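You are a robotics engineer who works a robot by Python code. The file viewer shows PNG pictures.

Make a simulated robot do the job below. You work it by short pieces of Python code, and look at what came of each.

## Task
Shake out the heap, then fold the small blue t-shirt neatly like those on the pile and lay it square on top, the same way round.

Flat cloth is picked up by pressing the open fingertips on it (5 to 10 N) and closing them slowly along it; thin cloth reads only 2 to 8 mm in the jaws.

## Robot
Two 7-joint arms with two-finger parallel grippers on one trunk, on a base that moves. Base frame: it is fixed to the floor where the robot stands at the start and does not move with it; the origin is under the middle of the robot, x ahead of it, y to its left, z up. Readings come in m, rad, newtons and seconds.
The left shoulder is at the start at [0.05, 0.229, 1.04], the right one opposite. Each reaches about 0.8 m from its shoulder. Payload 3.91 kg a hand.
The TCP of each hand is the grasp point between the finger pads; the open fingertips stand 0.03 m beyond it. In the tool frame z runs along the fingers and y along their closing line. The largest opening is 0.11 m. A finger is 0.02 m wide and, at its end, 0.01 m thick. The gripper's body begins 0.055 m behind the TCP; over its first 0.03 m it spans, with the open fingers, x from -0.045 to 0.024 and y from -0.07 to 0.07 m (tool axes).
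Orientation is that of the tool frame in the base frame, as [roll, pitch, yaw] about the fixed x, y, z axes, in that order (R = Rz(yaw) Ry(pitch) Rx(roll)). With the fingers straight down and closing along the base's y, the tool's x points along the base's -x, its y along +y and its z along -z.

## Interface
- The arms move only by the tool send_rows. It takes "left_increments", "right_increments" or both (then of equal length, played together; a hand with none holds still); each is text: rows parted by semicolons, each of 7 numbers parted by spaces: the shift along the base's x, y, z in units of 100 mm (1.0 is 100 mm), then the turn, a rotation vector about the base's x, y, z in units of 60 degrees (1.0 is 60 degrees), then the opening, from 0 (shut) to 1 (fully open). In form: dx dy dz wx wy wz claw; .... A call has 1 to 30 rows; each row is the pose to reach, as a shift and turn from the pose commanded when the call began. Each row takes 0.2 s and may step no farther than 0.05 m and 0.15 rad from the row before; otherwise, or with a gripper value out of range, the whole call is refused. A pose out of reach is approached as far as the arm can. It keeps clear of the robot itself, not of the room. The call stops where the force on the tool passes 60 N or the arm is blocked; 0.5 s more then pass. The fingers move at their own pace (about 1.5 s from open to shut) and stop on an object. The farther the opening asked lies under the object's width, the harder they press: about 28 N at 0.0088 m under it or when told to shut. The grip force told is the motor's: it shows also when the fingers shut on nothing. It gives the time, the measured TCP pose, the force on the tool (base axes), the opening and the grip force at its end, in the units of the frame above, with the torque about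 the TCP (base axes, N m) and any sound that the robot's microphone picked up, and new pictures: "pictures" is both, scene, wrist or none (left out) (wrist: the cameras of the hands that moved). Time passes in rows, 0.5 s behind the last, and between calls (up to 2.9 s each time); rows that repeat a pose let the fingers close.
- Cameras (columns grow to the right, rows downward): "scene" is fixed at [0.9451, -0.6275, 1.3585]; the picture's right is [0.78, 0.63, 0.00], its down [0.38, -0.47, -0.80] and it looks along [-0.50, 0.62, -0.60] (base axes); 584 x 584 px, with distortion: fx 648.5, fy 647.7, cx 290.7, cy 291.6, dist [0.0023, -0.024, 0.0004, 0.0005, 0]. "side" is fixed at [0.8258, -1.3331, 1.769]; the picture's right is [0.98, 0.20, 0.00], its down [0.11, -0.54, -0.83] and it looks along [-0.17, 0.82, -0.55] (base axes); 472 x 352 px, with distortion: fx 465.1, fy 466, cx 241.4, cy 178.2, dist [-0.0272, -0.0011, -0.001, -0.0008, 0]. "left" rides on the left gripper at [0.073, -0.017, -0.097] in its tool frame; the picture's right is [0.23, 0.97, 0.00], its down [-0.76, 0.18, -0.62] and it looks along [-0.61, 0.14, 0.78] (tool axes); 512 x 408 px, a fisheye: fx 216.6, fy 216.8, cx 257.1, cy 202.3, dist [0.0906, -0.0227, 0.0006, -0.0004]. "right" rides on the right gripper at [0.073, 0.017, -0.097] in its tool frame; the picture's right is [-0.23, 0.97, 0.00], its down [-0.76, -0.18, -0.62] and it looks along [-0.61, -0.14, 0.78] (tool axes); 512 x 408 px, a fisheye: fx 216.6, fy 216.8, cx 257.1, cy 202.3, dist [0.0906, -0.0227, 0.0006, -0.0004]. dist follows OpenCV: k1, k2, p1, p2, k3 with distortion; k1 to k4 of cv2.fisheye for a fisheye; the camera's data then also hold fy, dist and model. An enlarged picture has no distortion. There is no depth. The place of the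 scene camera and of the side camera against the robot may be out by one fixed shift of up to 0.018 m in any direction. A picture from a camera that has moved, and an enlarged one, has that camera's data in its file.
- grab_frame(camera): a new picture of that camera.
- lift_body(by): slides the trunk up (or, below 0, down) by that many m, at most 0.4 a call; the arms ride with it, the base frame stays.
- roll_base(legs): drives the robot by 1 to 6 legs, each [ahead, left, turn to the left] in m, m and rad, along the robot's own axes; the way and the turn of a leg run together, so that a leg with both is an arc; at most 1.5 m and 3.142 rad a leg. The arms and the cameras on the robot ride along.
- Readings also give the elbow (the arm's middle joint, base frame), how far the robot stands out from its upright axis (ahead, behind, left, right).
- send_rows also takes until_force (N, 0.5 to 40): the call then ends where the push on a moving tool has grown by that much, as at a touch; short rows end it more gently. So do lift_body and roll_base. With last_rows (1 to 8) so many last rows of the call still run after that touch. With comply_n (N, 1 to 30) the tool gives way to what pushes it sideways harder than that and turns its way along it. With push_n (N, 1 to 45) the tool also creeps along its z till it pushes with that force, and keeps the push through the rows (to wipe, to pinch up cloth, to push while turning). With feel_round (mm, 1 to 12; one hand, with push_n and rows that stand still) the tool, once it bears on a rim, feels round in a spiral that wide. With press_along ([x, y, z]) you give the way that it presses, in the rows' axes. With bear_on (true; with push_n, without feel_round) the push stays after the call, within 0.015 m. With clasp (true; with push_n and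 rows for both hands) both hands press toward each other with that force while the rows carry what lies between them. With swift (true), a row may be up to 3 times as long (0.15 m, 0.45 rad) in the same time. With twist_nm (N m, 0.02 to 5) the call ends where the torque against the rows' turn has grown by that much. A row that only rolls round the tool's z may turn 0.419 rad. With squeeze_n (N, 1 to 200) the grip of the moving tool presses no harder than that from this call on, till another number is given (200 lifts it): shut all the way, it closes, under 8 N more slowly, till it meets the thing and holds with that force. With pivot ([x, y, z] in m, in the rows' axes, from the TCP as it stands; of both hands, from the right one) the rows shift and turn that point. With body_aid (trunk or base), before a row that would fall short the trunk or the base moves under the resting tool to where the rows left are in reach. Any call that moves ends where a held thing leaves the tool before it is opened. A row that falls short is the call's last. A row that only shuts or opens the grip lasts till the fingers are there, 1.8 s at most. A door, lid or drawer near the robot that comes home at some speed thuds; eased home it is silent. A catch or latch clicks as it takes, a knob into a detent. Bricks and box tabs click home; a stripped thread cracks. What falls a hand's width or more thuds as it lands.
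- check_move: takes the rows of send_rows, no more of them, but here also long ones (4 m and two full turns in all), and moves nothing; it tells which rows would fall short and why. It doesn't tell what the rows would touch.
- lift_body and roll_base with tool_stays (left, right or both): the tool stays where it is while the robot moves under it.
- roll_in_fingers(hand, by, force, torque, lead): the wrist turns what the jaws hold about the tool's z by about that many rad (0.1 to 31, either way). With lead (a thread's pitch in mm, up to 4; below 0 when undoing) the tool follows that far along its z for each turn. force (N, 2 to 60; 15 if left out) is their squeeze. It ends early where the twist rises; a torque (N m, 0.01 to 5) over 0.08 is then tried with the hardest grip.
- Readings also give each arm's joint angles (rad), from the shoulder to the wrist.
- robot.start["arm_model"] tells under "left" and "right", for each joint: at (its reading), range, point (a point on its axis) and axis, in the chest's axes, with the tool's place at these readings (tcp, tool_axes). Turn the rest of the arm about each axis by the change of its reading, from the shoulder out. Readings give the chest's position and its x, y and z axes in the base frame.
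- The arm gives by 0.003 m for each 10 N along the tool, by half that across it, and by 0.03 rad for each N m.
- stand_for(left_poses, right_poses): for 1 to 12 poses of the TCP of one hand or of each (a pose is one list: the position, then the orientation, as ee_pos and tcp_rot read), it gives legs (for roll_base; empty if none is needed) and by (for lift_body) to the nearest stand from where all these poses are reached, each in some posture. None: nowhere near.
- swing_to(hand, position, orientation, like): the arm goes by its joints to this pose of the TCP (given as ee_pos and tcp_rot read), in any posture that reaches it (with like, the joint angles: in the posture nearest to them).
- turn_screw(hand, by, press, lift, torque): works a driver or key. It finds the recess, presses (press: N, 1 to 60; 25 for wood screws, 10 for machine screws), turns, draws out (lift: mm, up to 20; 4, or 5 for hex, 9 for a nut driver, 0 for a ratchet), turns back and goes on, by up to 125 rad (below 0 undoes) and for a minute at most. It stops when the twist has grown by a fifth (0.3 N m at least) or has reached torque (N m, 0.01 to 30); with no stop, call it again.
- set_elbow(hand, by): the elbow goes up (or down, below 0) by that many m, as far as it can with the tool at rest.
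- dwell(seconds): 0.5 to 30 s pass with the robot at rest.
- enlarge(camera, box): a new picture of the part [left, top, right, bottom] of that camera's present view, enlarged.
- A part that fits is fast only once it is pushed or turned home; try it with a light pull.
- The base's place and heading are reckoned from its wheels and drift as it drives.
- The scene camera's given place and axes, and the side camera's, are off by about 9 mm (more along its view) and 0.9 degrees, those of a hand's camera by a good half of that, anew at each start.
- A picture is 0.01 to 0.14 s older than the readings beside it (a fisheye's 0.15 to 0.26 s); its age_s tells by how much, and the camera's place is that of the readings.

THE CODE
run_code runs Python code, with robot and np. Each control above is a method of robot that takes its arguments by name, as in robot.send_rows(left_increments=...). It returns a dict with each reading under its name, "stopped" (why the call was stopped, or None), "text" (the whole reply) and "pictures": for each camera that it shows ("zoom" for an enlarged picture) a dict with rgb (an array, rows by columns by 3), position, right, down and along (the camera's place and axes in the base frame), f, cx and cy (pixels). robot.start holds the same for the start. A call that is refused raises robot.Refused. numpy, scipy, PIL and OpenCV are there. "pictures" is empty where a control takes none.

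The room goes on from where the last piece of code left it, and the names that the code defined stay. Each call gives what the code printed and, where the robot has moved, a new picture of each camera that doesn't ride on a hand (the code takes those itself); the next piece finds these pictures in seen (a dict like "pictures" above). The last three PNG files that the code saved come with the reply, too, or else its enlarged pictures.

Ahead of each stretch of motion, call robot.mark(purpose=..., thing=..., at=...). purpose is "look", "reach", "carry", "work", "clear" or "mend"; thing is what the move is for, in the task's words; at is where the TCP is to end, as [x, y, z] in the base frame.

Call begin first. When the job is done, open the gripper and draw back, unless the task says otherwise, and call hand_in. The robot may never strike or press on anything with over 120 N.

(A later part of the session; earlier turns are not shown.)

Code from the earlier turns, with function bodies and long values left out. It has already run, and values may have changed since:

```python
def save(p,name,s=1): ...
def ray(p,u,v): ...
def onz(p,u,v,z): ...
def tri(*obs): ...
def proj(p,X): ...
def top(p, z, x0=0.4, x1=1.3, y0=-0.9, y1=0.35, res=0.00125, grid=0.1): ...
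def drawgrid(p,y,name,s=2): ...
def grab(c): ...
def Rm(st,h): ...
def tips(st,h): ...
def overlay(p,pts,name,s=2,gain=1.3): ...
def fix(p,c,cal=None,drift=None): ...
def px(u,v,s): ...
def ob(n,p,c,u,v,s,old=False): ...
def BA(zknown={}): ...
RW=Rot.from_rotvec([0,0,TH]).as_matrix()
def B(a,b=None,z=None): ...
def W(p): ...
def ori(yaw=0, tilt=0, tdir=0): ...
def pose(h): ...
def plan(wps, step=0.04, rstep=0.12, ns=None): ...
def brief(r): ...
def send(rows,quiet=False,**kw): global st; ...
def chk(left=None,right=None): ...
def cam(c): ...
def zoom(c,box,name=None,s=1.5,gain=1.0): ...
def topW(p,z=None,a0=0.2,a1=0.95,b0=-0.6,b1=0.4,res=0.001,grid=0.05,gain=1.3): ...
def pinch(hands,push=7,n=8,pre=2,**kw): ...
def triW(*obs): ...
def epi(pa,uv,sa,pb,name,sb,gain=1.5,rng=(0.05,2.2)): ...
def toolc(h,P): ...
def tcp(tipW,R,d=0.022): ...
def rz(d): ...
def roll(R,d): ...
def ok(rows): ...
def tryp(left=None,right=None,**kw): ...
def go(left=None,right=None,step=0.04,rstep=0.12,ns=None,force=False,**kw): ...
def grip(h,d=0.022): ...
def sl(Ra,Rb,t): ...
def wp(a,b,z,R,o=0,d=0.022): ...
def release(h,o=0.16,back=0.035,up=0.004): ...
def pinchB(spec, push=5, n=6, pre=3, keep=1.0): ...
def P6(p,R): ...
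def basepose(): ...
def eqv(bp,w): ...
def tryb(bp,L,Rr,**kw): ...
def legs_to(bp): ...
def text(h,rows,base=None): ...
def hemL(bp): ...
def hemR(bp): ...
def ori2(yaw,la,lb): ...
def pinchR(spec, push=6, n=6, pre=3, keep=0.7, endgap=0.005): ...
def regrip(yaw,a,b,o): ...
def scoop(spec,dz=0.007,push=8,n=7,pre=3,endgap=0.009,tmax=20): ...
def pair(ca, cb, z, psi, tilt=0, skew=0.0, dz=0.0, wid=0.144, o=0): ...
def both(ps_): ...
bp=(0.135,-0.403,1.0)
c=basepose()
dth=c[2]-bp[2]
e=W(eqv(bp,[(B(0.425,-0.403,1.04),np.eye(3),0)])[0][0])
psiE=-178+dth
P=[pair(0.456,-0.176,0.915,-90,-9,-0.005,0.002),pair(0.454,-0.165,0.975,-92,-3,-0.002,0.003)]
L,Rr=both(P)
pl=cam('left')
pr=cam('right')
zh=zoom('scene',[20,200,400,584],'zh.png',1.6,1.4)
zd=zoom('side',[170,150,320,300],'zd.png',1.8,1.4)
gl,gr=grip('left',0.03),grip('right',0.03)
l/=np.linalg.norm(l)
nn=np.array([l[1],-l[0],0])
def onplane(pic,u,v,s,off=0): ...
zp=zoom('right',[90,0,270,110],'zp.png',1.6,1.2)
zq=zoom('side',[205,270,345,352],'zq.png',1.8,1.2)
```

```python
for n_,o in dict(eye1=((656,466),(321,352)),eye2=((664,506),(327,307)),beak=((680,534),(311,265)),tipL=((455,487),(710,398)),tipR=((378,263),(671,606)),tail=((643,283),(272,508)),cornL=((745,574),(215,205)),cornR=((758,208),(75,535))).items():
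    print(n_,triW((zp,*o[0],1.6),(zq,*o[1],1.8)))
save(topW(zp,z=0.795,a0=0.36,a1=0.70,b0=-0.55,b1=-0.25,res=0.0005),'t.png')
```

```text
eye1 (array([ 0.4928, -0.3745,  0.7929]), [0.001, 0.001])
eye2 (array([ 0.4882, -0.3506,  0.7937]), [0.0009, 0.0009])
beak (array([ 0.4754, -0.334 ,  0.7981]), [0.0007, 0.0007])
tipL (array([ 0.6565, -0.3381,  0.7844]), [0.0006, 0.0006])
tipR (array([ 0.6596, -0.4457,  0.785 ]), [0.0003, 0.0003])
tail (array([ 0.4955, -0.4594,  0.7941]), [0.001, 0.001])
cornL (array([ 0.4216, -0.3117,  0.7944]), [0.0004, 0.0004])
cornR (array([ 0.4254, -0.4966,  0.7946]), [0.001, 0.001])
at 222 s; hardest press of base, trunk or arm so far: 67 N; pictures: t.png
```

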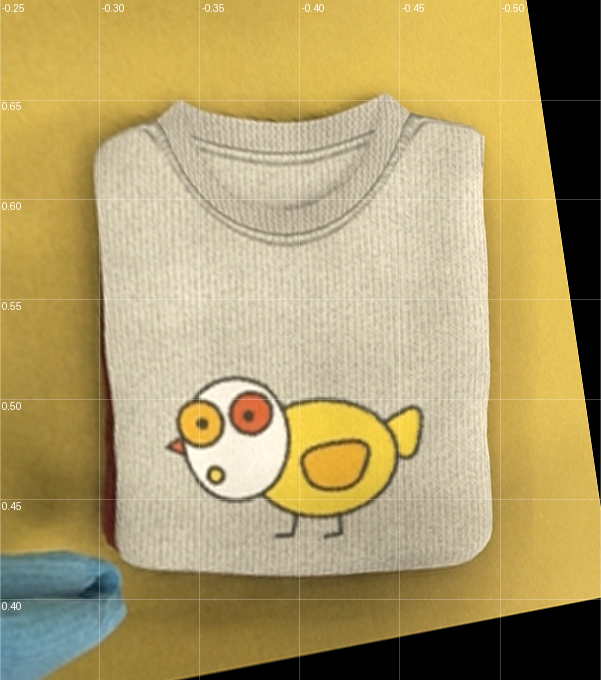

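```python
bp=(0.133,-0.399,1.0);lg=legs_to(bp);th=lg[2]
V=np.array([[np.sin(th),-(1-np.cos(th))],[1-np.cos(th),np.sin(th)]])/th;w=np.linalg.solve(V,lg[:2]);print(lg,w)
st=robot.roll_base(legs=[[float(w[0]),float(w[1]),th]]);brief(st);print(basepose());print(grip('left',0.03),grip('right',0.03))
pl=cam('left');pr=cam('right')
save(np.hstack([np.clip(pl['rgb']*1.3,0,255),np.clip(pr['rgb']*1.3,0,255)]).astype(np.uint8),'r.png',1.3)
save(topW(pr,z=0.793,a0=0.36,a1=0.70,b0=-0.55,b1=-0.25,res=0.0005),'t.png')
zd=zoom('side',[185,192,345,352],'zd.png',1.8,1.3)
```

```text
[0.025582515406237443, -0.0863380484319423, -0.3395467074800567] [ 0.03999415 -0.08116371]
t=224.3 stopped=stopped in leg 1: the robot was blocked (the scanner: something stands in the base's way); the commanded pose is now the measured one
 left W[ 0.3326 -0.171   1.0681] gap 0.0037 grip 28.1 F[-0.1, 0.0, -0.7] elbowW[0.24 0.1  1.18] q[ 2.08  0.5  -1.32  2.01 -0.93  1.79  0.09]
 right W[ 0.3821 -0.3068  1.0703] gap 0.0075 grip 20.2 F[-0.2, 0.1, 0.1] elbowW[ 0.37 -0.6   1.29] q[ 2.7   0.46 -1.99  2.   -0.6   1.41  2.78]
 chest [ 0.085 -0.332  1.038]
hardest press of base, trunk or arm so far: 67 N
stops so far: 3
stopped in leg 1: the robot was blocked (the scanner: something stands in the base's way); the commanded pose is now the measured one
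[ 0.08684258 -0.33036123 19.07949458]
[ 0.33250703 -0.17115999  1.03810053] [ 0.3822652  -0.30681668  1.04030033]
at 225 s; hardest press of base, trunk or arm so far: 67 N; pictures: scene, side, r.png, t.png, zd.png
```

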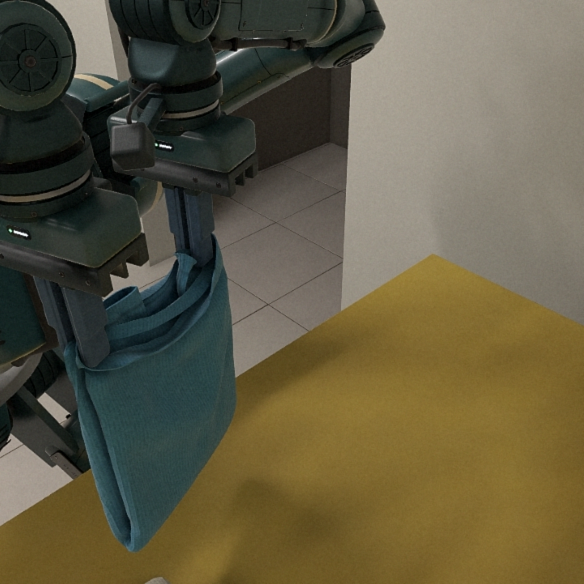

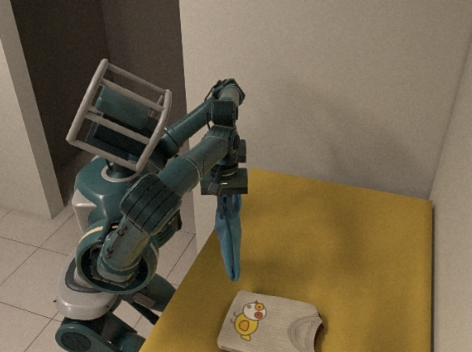

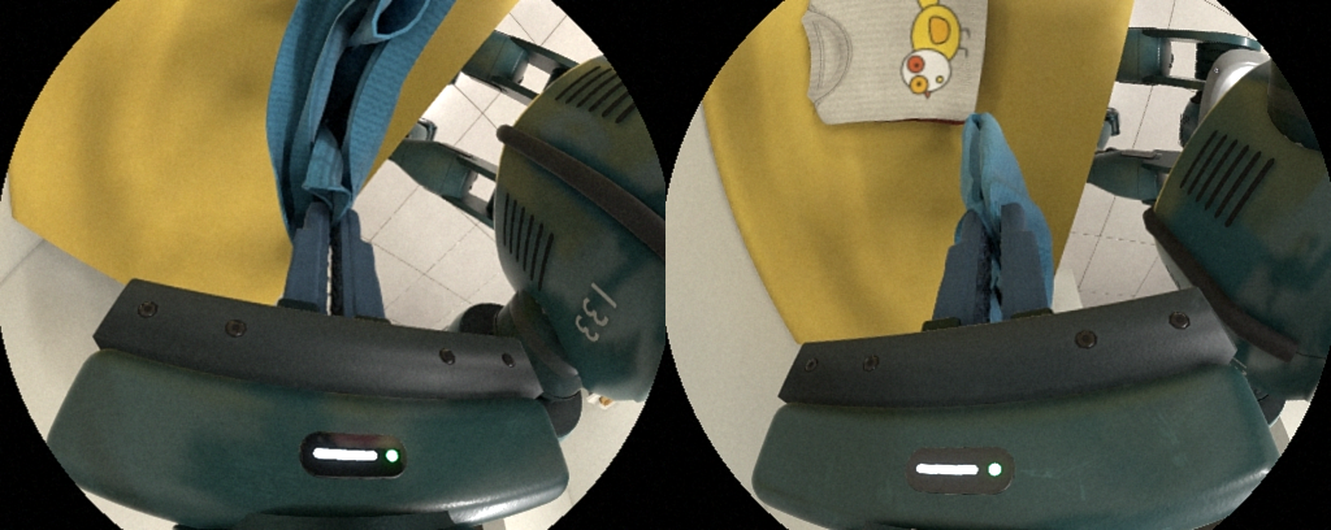

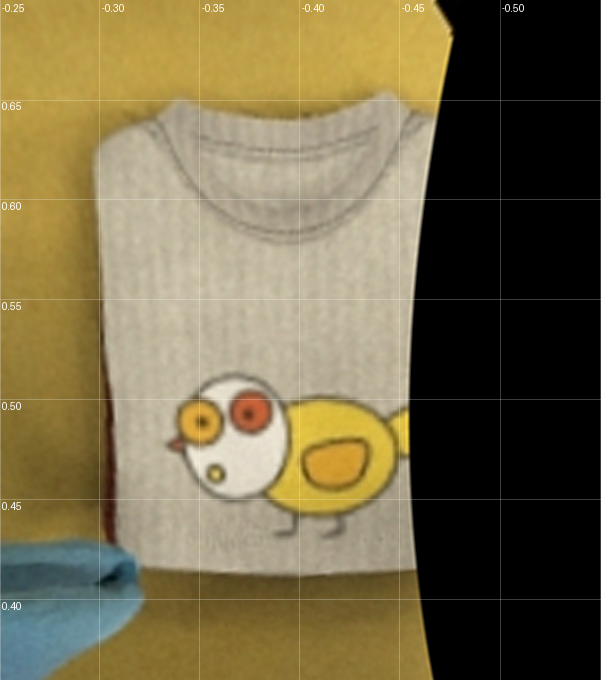

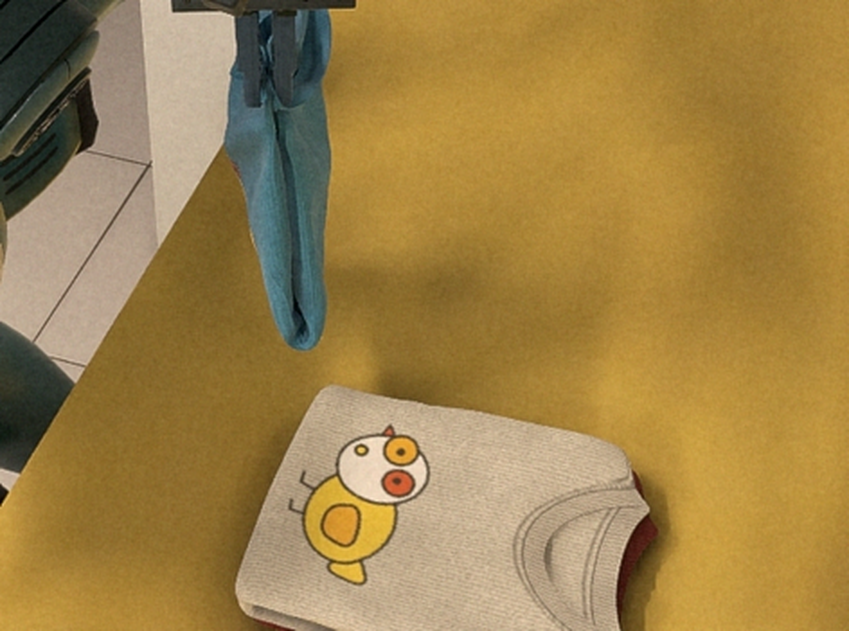

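```python
for ba in (0.095,0.11):
 for up in (0,0.05,0.10):
  res=[]
  for tl in (24,28,32,36):
    bp=(ba,-0.399,0)
    L2,R2=both([pair(0.415,-0.398,1.035-up,-178,0,0,0.003),pair(0.53,-0.395,0.93-up,-178,13),pair(0.615,-0.391,0.81-up,-178,tl),pair(0.635,-0.391,0.85-up,-178,tl-8)])
    o,t,_=tryp(eqv(bp,L2),eqv(bp,R2));res.append((tl,o))
  print(ba,up,res)
```

```text
0.095 0 [(24, True), (28, True), (32, False), (36, False)]
0.095 0.05 [(24, True), (28, True), (32, False), (36, False)]
0.095 0.1 [(24, True), (28, False), (32, False), (36, False)]
0.11 0 [(24, True), (28, True), (32, True), (36, False)]
0.11 0.05 [(24, True), (28, True), (32, True), (36, False)]
0.11 0.1 [(24, True), (28, True), (32, False), (36, False)]
at 226 s; hardest press of base, trunk or arm so far: 67 N; pictures: scene, side
```

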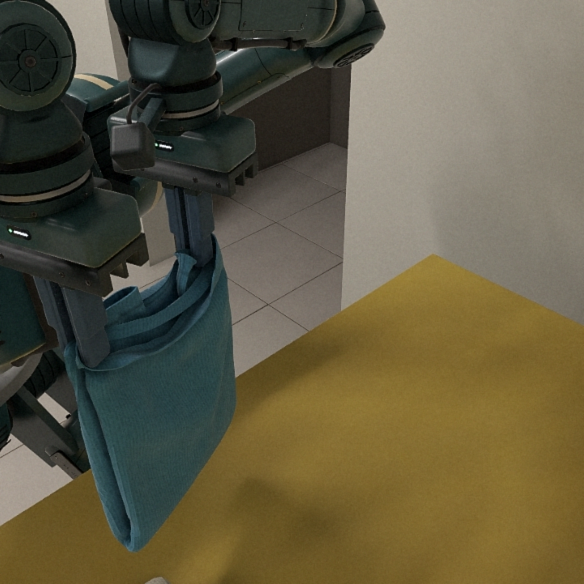

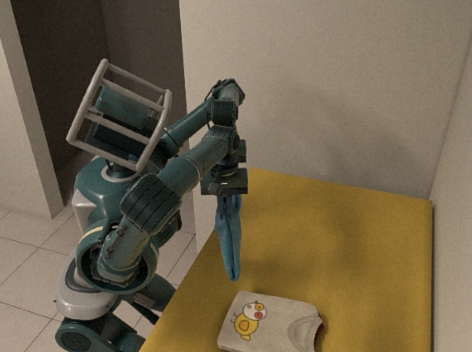

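```python
def arc(c,t):
    d=np.array(t[:2])-np.array(c[:2]);h=np.radians(c[2]);th=np.radians(t[2]-c[2]);q=np.array([d[0]*np.cos(h)+d[1]*np.sin(h),-d[0]*np.sin(h)+d[1]*np.cos(h)])
    V=np.array([[np.sin(th),-(1-np.cos(th))],[1-np.cos(th),np.sin(th)]])/th;w=np.linalg.solve(V,q);return [float(w[0]),float(w[1]),float(th)]
c=basepose();m=(0.080,-0.378,5.5);t=(0.10,-0.399,0.3)
st=robot.roll_base(legs=[arc(c,m),arc(m,t)]);brief(st);print(basepose());print(grip('left',0.03),grip('right',0.03))
pl=cam('left');pr=cam('right')
save(np.hstack([np.clip(pl['rgb']*1.3,0,255),np.clip(pr['rgb']*1.3,0,255)]).astype(np.uint8),'r.png',1.3)
save(topW(pr,z=0.793,a0=0.36,a1=0.70,b0=-0.55,b1=-0.25,res=0.0005),'t.png')
zd=zoom('side',[185,192,345,352],'zd.png',1.8,1.3)
```

```text
t=227.6 stopped=None
 left W[ 0.3843 -0.3289  1.0685] gap 0.0037 grip 27.9 F[0.1, -0.4, -0.6] elbowW[ 0.39 -0.04  1.18] q[ 2.08  0.5  -1.32  2.01 -0.93  1.79  0.09]
 right W[ 0.3875 -0.4733  1.0705] gap 0.0075 grip 19.8 F[0.0, 0.5, 0.1] elbowW[ 0.28 -0.75  1.29] q[ 2.7   0.46 -1.99  2.01 -0.6   1.41  2.78]
 chest [ 0.098 -0.401  1.038]
hardest press of base, trunk or arm so far: 67 N
stops so far: 3
[ 0.09783192 -0.4006353   0.45836624]
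[ 0.38418476 -0.32899161  1.03850071] [ 0.38758376 -0.47345219  1.04050043]
at 229 s; hardest press of base, trunk or arm so far: 67 N; pictures: scene, side, r.png, t.png, zd.png
```

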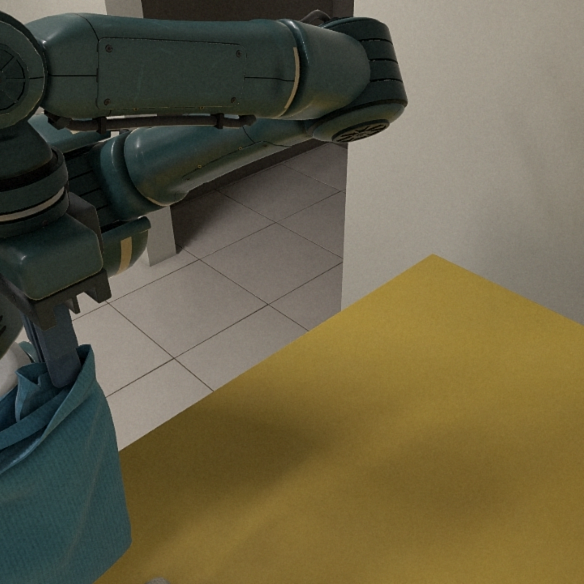

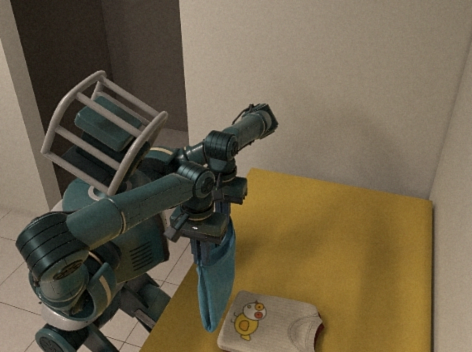

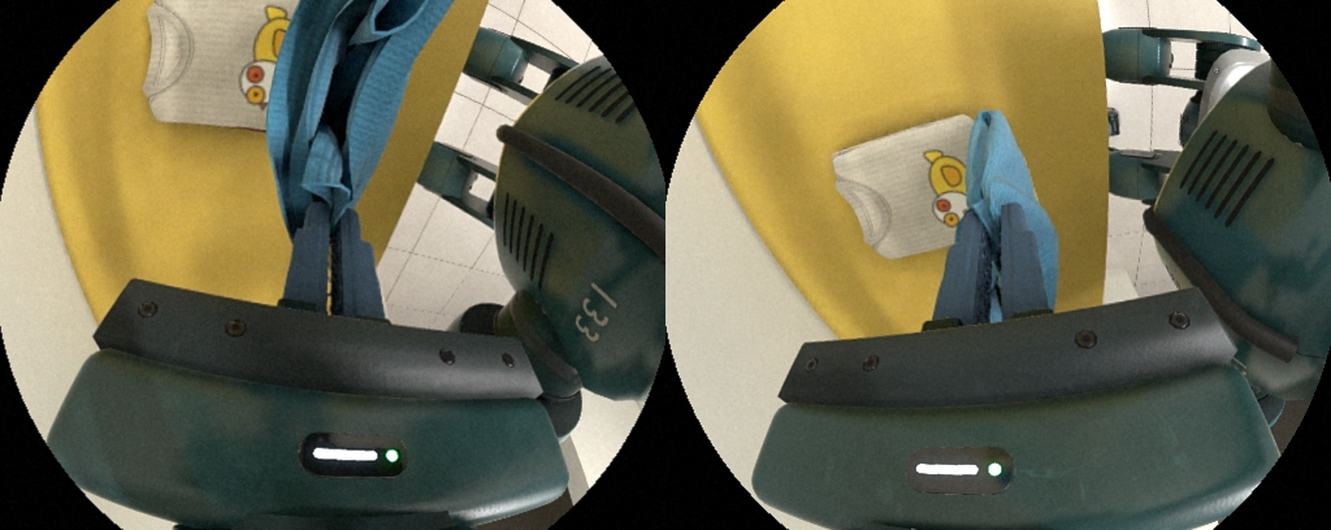

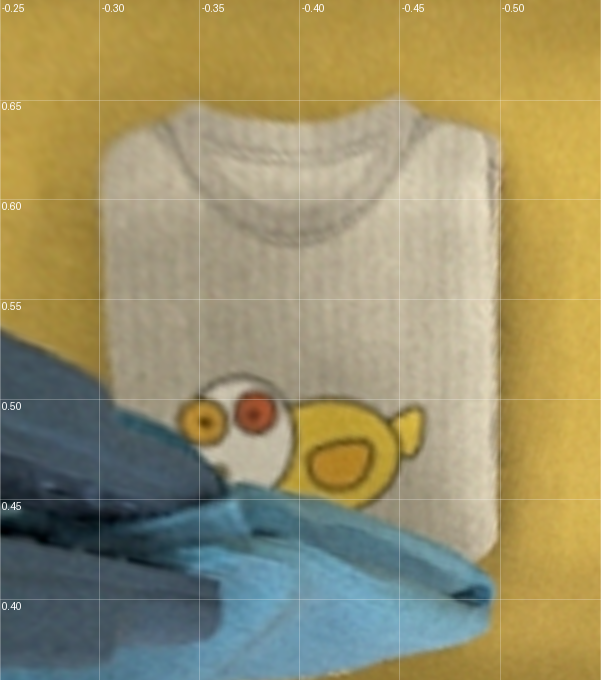

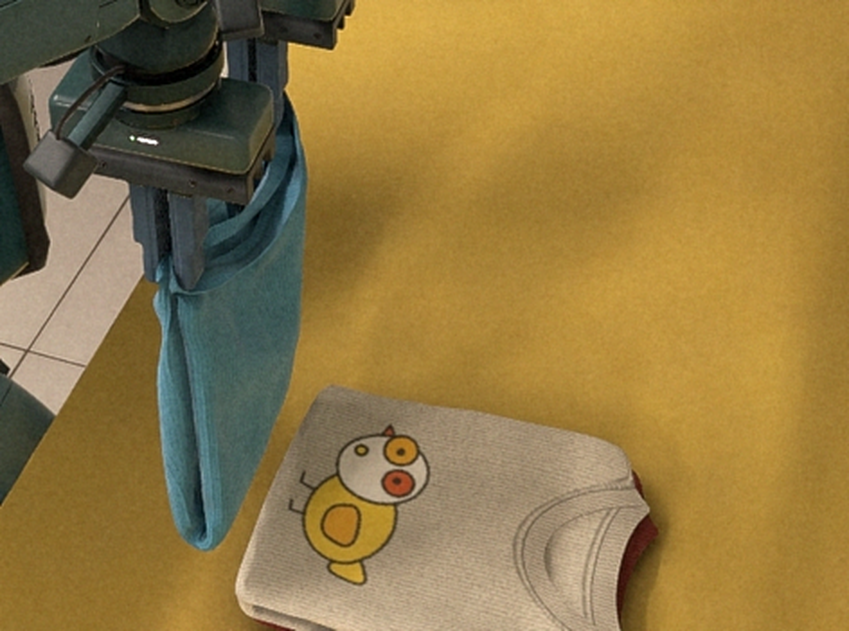

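```python
ps=cam('scene')
print('left bottom',triW((ps,128,547,1.0),(zd,289,395,1.8)),'right bottom',triW((zd,205,548,1.8),(pr,986-665.6,111,1.3)))
robot.mark(purpose='carry',thing='small blue t-shirt: onto the pile',at=list(B(0.625,-0.467,0.84)))
P=[pair(0.402,-0.400,1.018,-178,0,0,0.002),pair(0.411,-0.399,0.993,-178,1,0,0.002),pair(0.44,-0.398,0.982,-178,6,0,0.002),pair(0.483,-0.397,0.966,-178,13,0,0.001),pair(0.533,-0.396,0.934,-178,20)]
L,Rr=both(P)
r=go(left=L,right=Rr,step=0.016)
pl=cam('left');pr=cam('right')
save(np.hstack([np.clip(pl['rgb']*1.3,0,255),np.clip(pr['rgb']*1.3,0,255)]).astype(np.uint8),'r.png',1.3)
zr=zoom('right',[150,40,400,240],'zr.png',1.6,1.3)
zd=zoom('side',[195,232,345,352],'zd.png',1.8,1.3)
```

```text
left bottom (array([ 0.3918, -0.326 ,  0.8026]), [0.0105, 0.0105]) right bottom (array([ 0.4012, -0.4987,  0.8362]), [0.0043, 0.0043])
t=235.3 stopped=None
 left W[ 0.5405 -0.3243  0.9621] gap 0.0037 grip 27.6 F[-0.3, -0.5, 0.2] elbowW[ 0.43 -0.08  1.11] q[ 1.83  0.37 -1.62  1.4  -1.04  1.82 -0.46]
 right W[ 0.5457 -0.4679  0.9616] gap 0.0075 grip 19.8 F[-0.2, 0.0, 0.8] elbowW[ 0.41 -0.68  1.2 ] q[ 2.15  0.23 -2.15  1.35 -0.65  1.58  2.39]
 chest [ 0.098 -0.402  1.037]
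left joints allow a turn about the tool's z of: [2.618, -3.84]
right joints allow a turn about the tool's z of: [0.873, -5.585]
hardest press of base, trunk or arm so far: 67 N
stops so far: 3
at 237 s; hardest press of base, trunk or arm so far: 67 N; pictures: scene, side, r.png, zr.png, zd.png
```

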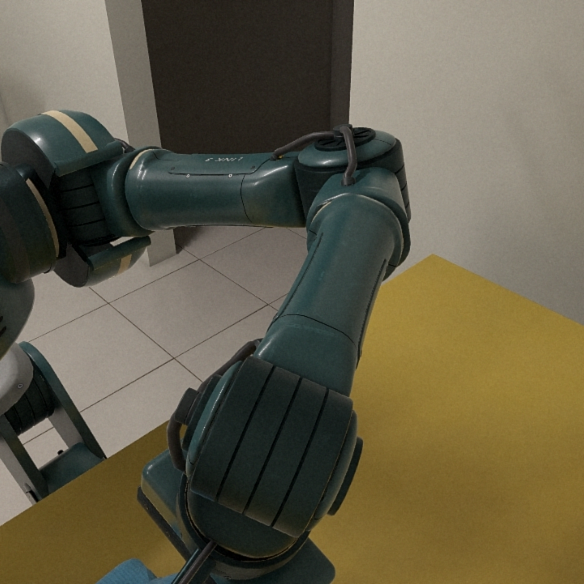

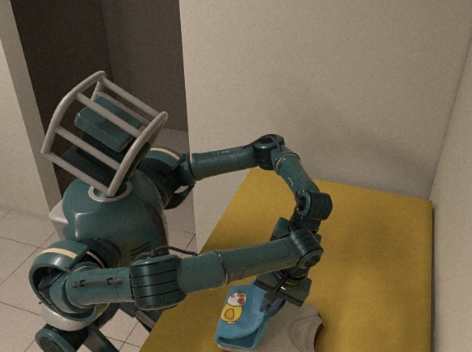

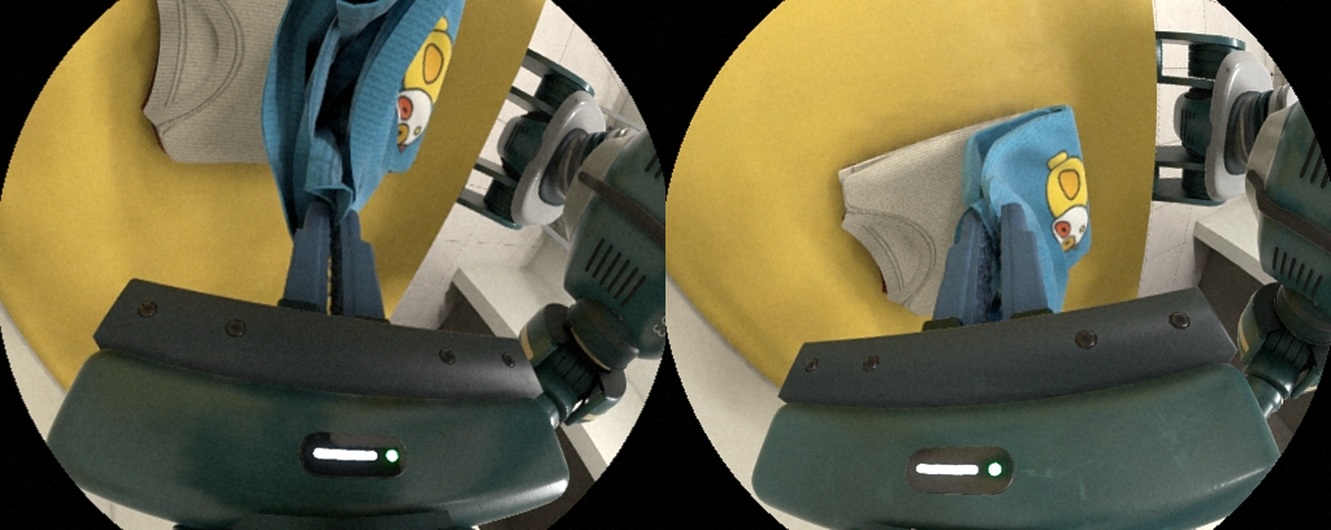

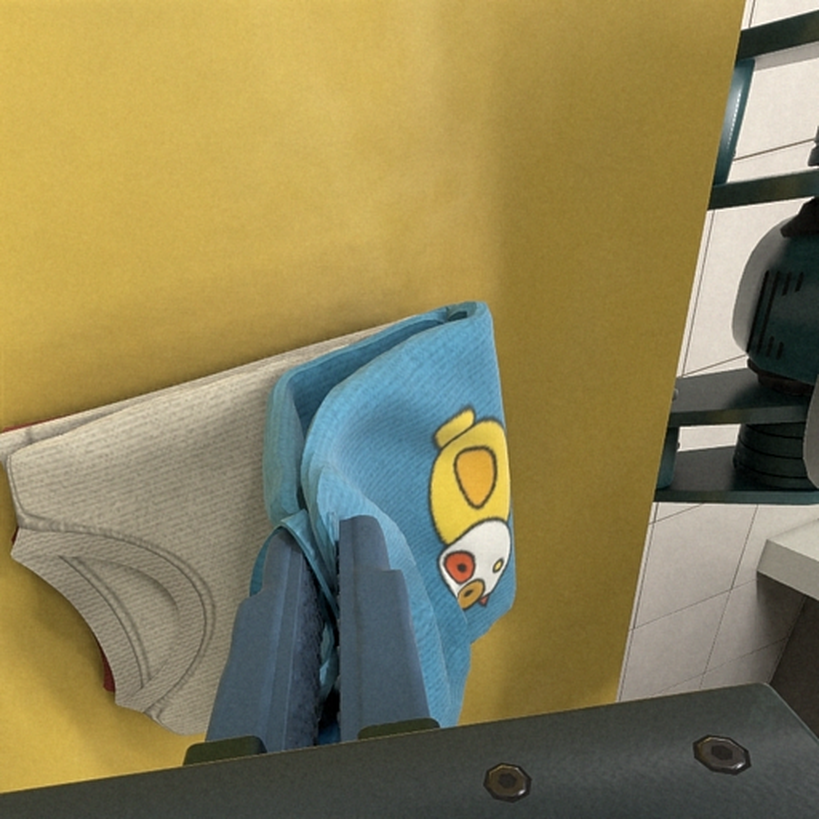

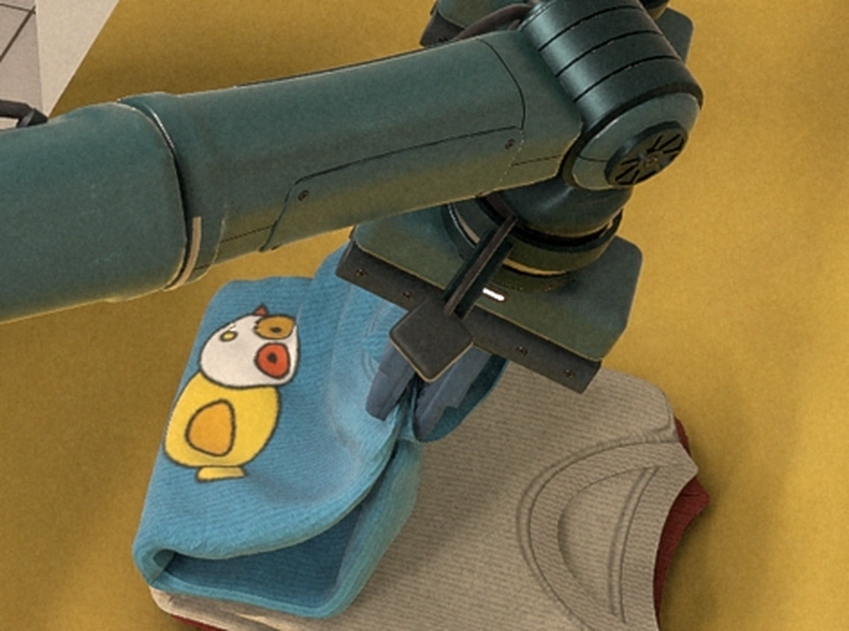

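```python
for n_,o in dict(eye1=((462,568),(273,360)),eye2=((470,594),(275,328)),beak=((484,605),(261,305)),wing=((476,479),(210,428)),cornR=((487,305),(137,560)),cornL=((512,608),(222,283)),belly=((285,378),(338,608))).items():
    print(n_,triW((zr,*o[0],1.6),(zd,*o[1],1.8)))
print('cream wing',triW((zp,688,388,1.6),(zq,236,418,1.8)))
zl=zoom('left',[270,0,390,160],'zl.png',1.6,1.3)
zs=zoom('scene',[70,520,190,584],'zs.png',1.2,1.4)
print(grip('left',0.03),grip('right',0.03))
```

```text
eye1 (array([ 0.4455, -0.376 ,  0.8331]), [0.002, 0.002])
eye2 (array([ 0.4396, -0.3541,  0.8304]), [0.0016, 0.0016])
beak (array([ 0.4258, -0.3352,  0.8225]), [0.0015, 0.0015])
wing (array([ 0.4262, -0.4162,  0.8194]), [0.0011, 0.0011])
cornR (array([ 0.4174, -0.4955,  0.8166]), [0.003, 0.003])
cornL (array([ 0.3975, -0.3143,  0.8096]), [0.0029, 0.0029])
belly (array([ 0.5131, -0.4879,  0.8098]), [0.0016, 0.0016])
cream wing (array([ 0.4682, -0.4192,  0.7922]), [0.0004, 0.0004])
[ 0.53049139 -0.32470015  0.93383334] [ 0.53544173 -0.4682681   0.93339419]
at 240 s; hardest press of base, trunk or arm so far: 67 N; pictures: zl.png, zs.png
```

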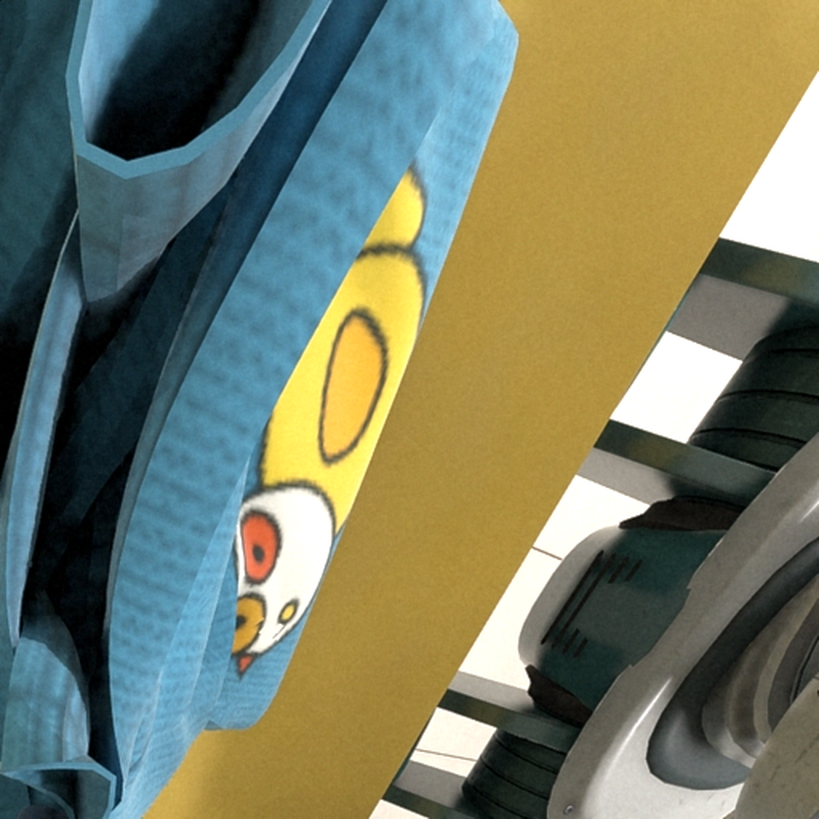

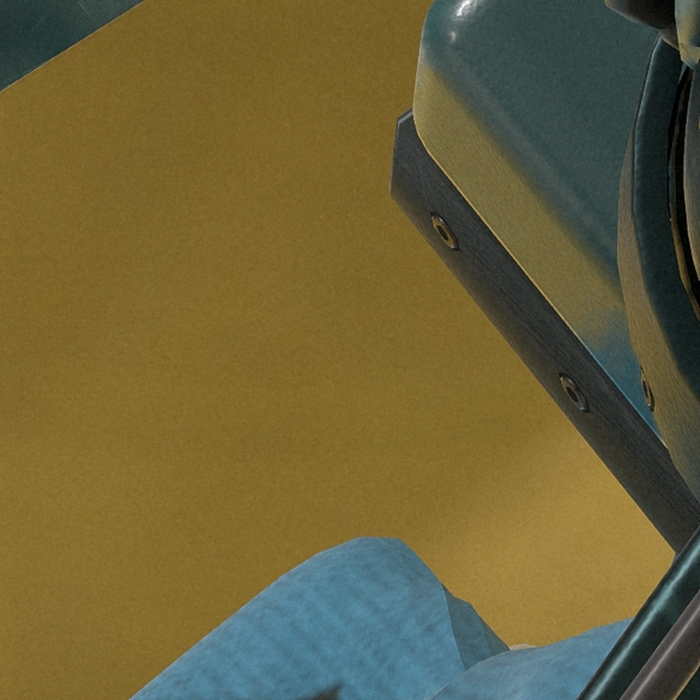

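```python
P=[pair(0.575,-0.395,0.892,-178,25,-0.004),pair(0.602,-0.394,0.848,-178,27,-0.008),pair(0.612,-0.394,0.820,-178,28,-0.010)]
L,Rr=both(P)
r=go(left=L,right=Rr,step=0.016)
pl=cam('left');pr=cam('right')
save(np.hstack([np.clip(pl['rgb']*1.3,0,255),np.clip(pr['rgb']*1.3,0,255)]).astype(np.uint8),'r.png',1.3)
zr=zoom('right',[150,40,400,240],'zr.png',1.6,1.3)
zd=zoom('side',[195,232,345,352],'zd.png',1.8,1.3)
zs=zoom('scene',[70,520,190,584],None)
```

```text
t=245.5 stopped=None
 left W[ 0.6291 -0.3212  0.847 ] gap 0.0037 grip 27.9 F[-0.9, -0.2, 1.2] elbowW[ 0.46 -0.17  1.04] q[ 1.58  0.07 -1.72  0.66 -1.16  1.88 -0.92]
 right W[ 0.6234 -0.4655  0.8471] gap 0.0075 grip 19.9 F[-0.2, 0.1, 2.2] elbowW[ 0.46 -0.61  1.08] q[ 1.73 -0.02 -2.21  0.67 -0.7   1.75  2.09]
 chest [ 0.098 -0.402  1.037]
left joints allow a turn about the tool's z of: [2.094, -4.014]
right joints allow a turn about the tool's z of: [0.873, -5.236]
hardest press of base, trunk or arm so far: 67 N
stops so far: 3
at 247 s; hardest press of base, trunk or arm so far: 67 N; pictures: scene, side, r.png, zr.png, zd.png
```

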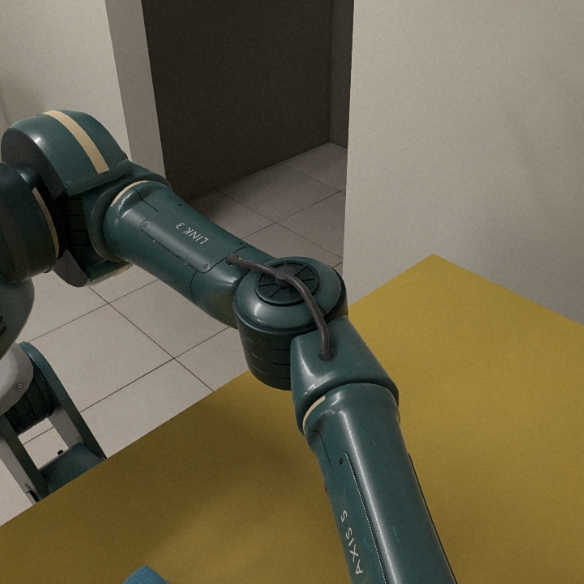

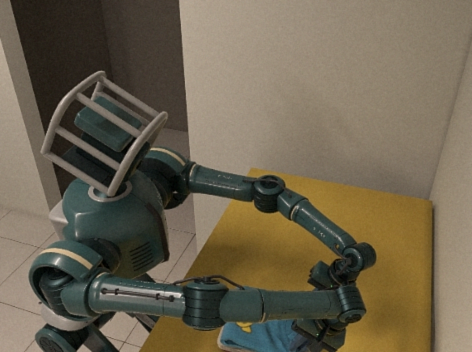

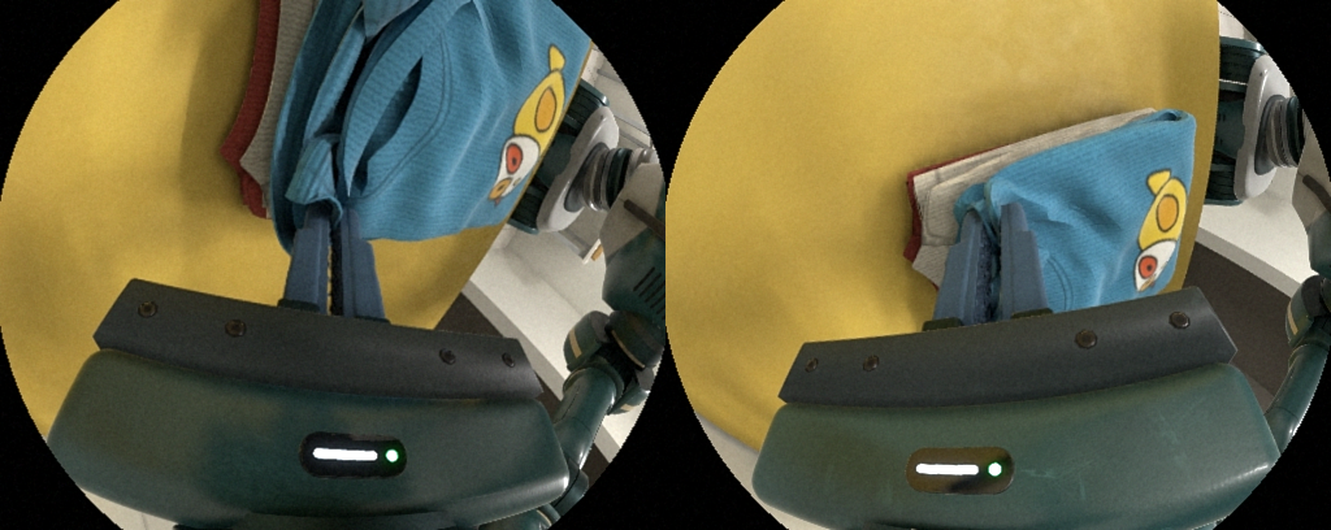

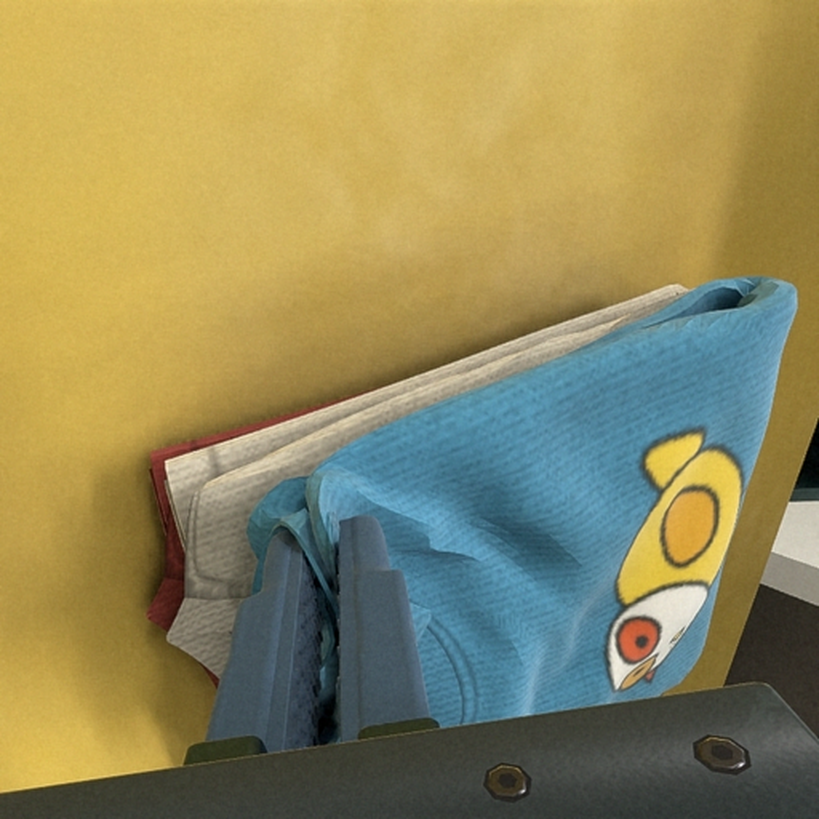

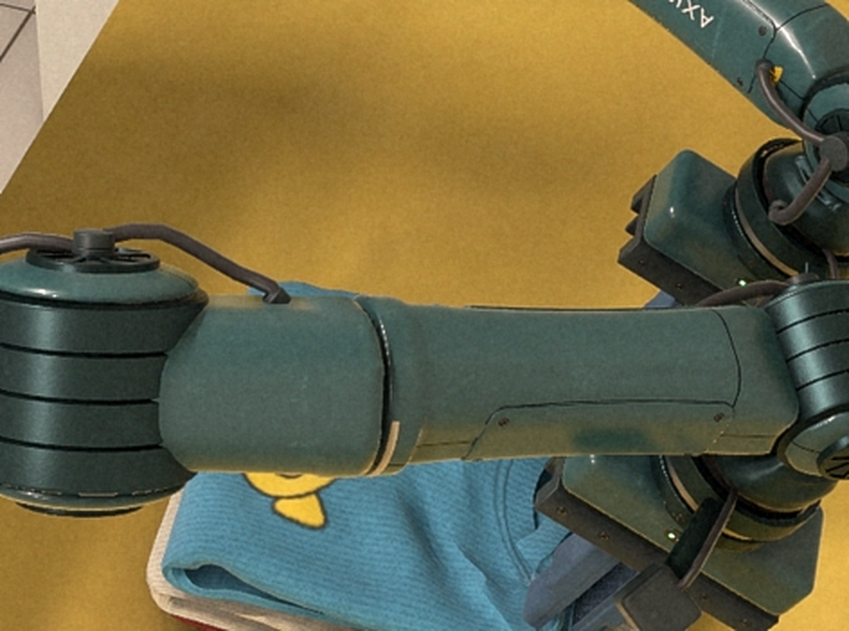

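```python
for n_,o in dict(tail=((700,433),(322,527)),cornR=((790,284),(165,572)),slit=((752,280),(188,573))).items():
    print(n_,triW((zr,*o[0],1.6),(zd,*o[1],1.8)))
print('eye',triW((pl,514,156,1.3),(pr,1149-665.6,268,1.3)),'wing',triW((pl,547,110,1.3),(pr,1166-665.6,213,1.3)))
save(np.hstack([topW(pl,z=0.818,a0=0.37,a1=0.69,b0=-0.54,b1=-0.26,res=0.0006),topW(pr,z=0.818,a0=0.37,a1=0.69,b0=-0.54,b1=-0.26,res=0.0006)]),'t.png',1.3)
save(zs,'zs.png',1.2)
for zz_ in (0.80,0.81,0.82): print(W(onz(cam('scene'),146,567,zz_)))
print(grip('left',0.03),grip('right',0.03))
```

```text
tail (array([ 0.5018, -0.4701,  0.8456]), [0.0035, 0.0035])
cornR (array([ 0.4339, -0.4949,  0.8211]), [0.0067, 0.0067])
slit (array([ 0.4444, -0.495 ,  0.8176]), [0.0023, 0.0023])
eye (array([ 0.4997, -0.3827,  0.8391]), [0.0015, 0.0015]) wing (array([ 0.4787, -0.4232,  0.8355]), [0.0001, 0.0001])
[ 0.40778406 -0.31929239  0.8       ]
[ 0.41366575 -0.32152021  0.81      ]
[ 0.41954745 -0.32374802  0.82      ]
[ 0.61502512 -0.32172993  0.82053844] [ 0.60919502 -0.46584361  0.82066736]
at 250 s; hardest press of base, trunk or arm so far: 67 N; pictures: t.png, zs.png
```

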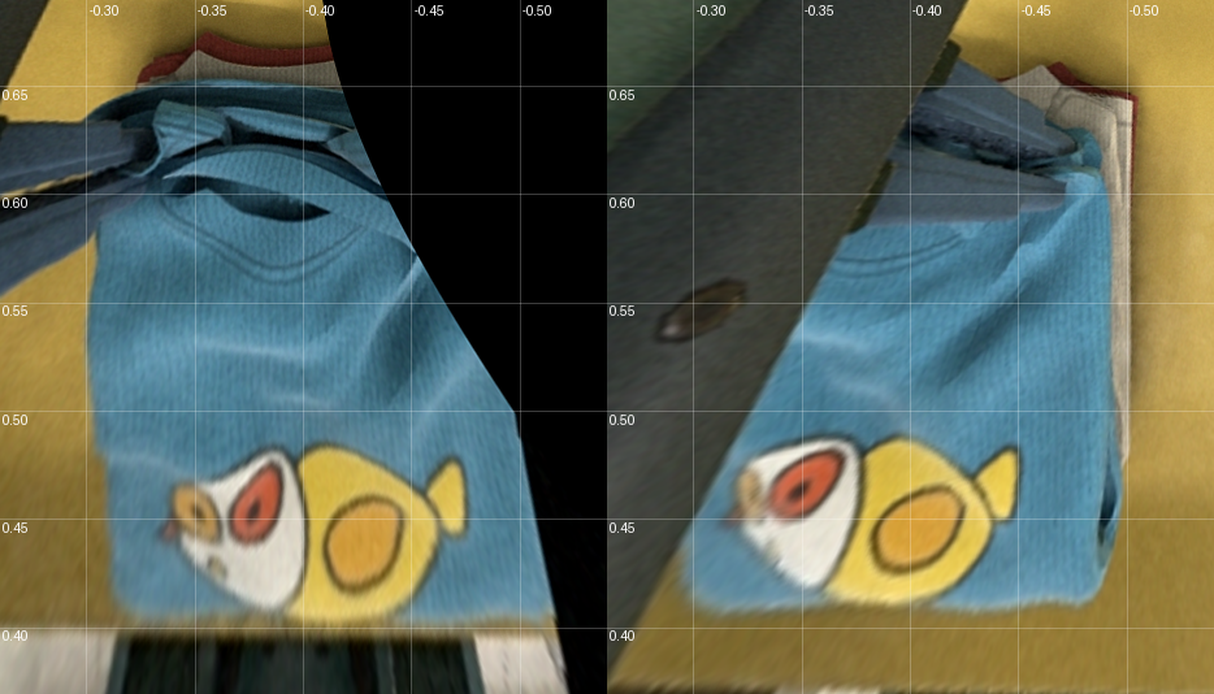

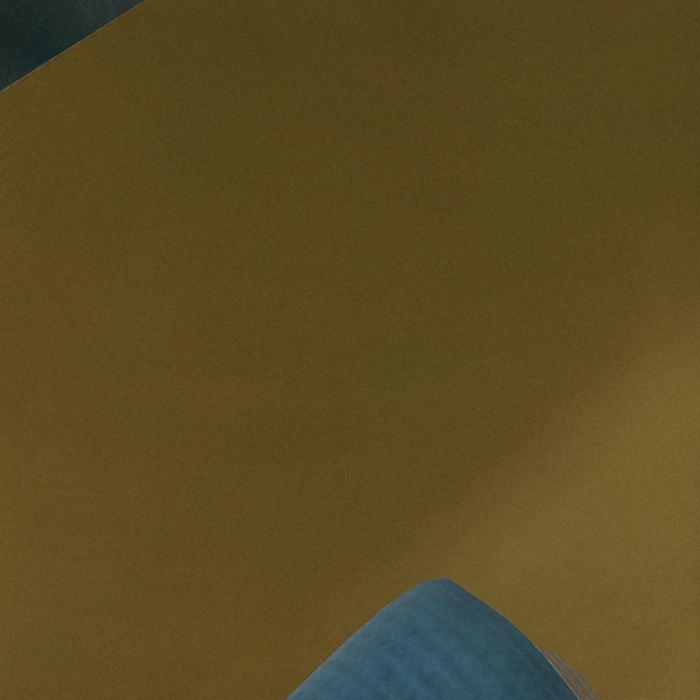

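```python
robot.mark(purpose='clear',thing='small blue t-shirt',at=list(B(0.635,-0.466,0.92)))
P=[pair(0.611,-0.394,0.818,-178,28,-0.010,o=0.0),pair(0.607,-0.394,0.821,-178,27,-0.010,o=0.18),pair(0.622,-0.394,0.852,-178,21,-0.010,o=0.22),pair(0.625,-0.394,0.895,-178,8,-0.006,wid=0.16,o=0.22)]
L,Rr=both(P)
r=go(left=L,right=Rr,ns=[1,3,3,3])
pl=cam('left');pr=cam('right')
save(np.hstack([np.clip(pl['rgb']*1.3,0,255),np.clip(pr['rgb']*1.3,0,255)]).astype(np.uint8),'r.png',1.3)
zr=zoom('right',[180,60,400,240],'zr.png',1.6,1.3)
zd=zoom('side',[195,232,345,352],'zd.png',1.8,1.3)
```

```text
t=252.6 stopped=None
 left W[ 0.6292 -0.3138  0.9242] gap 0.0240 grip 0.1 F[0.2, 0.2, -0.2] elbowW[ 0.44 -0.1   1.1 ] q[ 1.78  0.29 -1.68  1.15 -1.26  1.7  -0.68]
 right W[ 0.6299 -0.4746  0.9246] gap 0.0227 grip 0.1 F[0.3, -0.4, 0.5] elbowW[ 0.43 -0.67  1.16] q[ 2.03  0.17 -2.16  1.14 -0.85  1.46  2.29]
 chest [ 0.099 -0.402  1.038]
left joints allow a turn about the tool's z of: [2.269, -4.014]
right joints allow a turn about the tool's z of: [0.873, -5.411]
hardest press of base, trunk or arm so far: 67 N
stops so far: 3
at 253 s; hardest press of base, trunk or arm so far: 67 N; pictures: scene, side, r.png, zr.png, zd.png
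```

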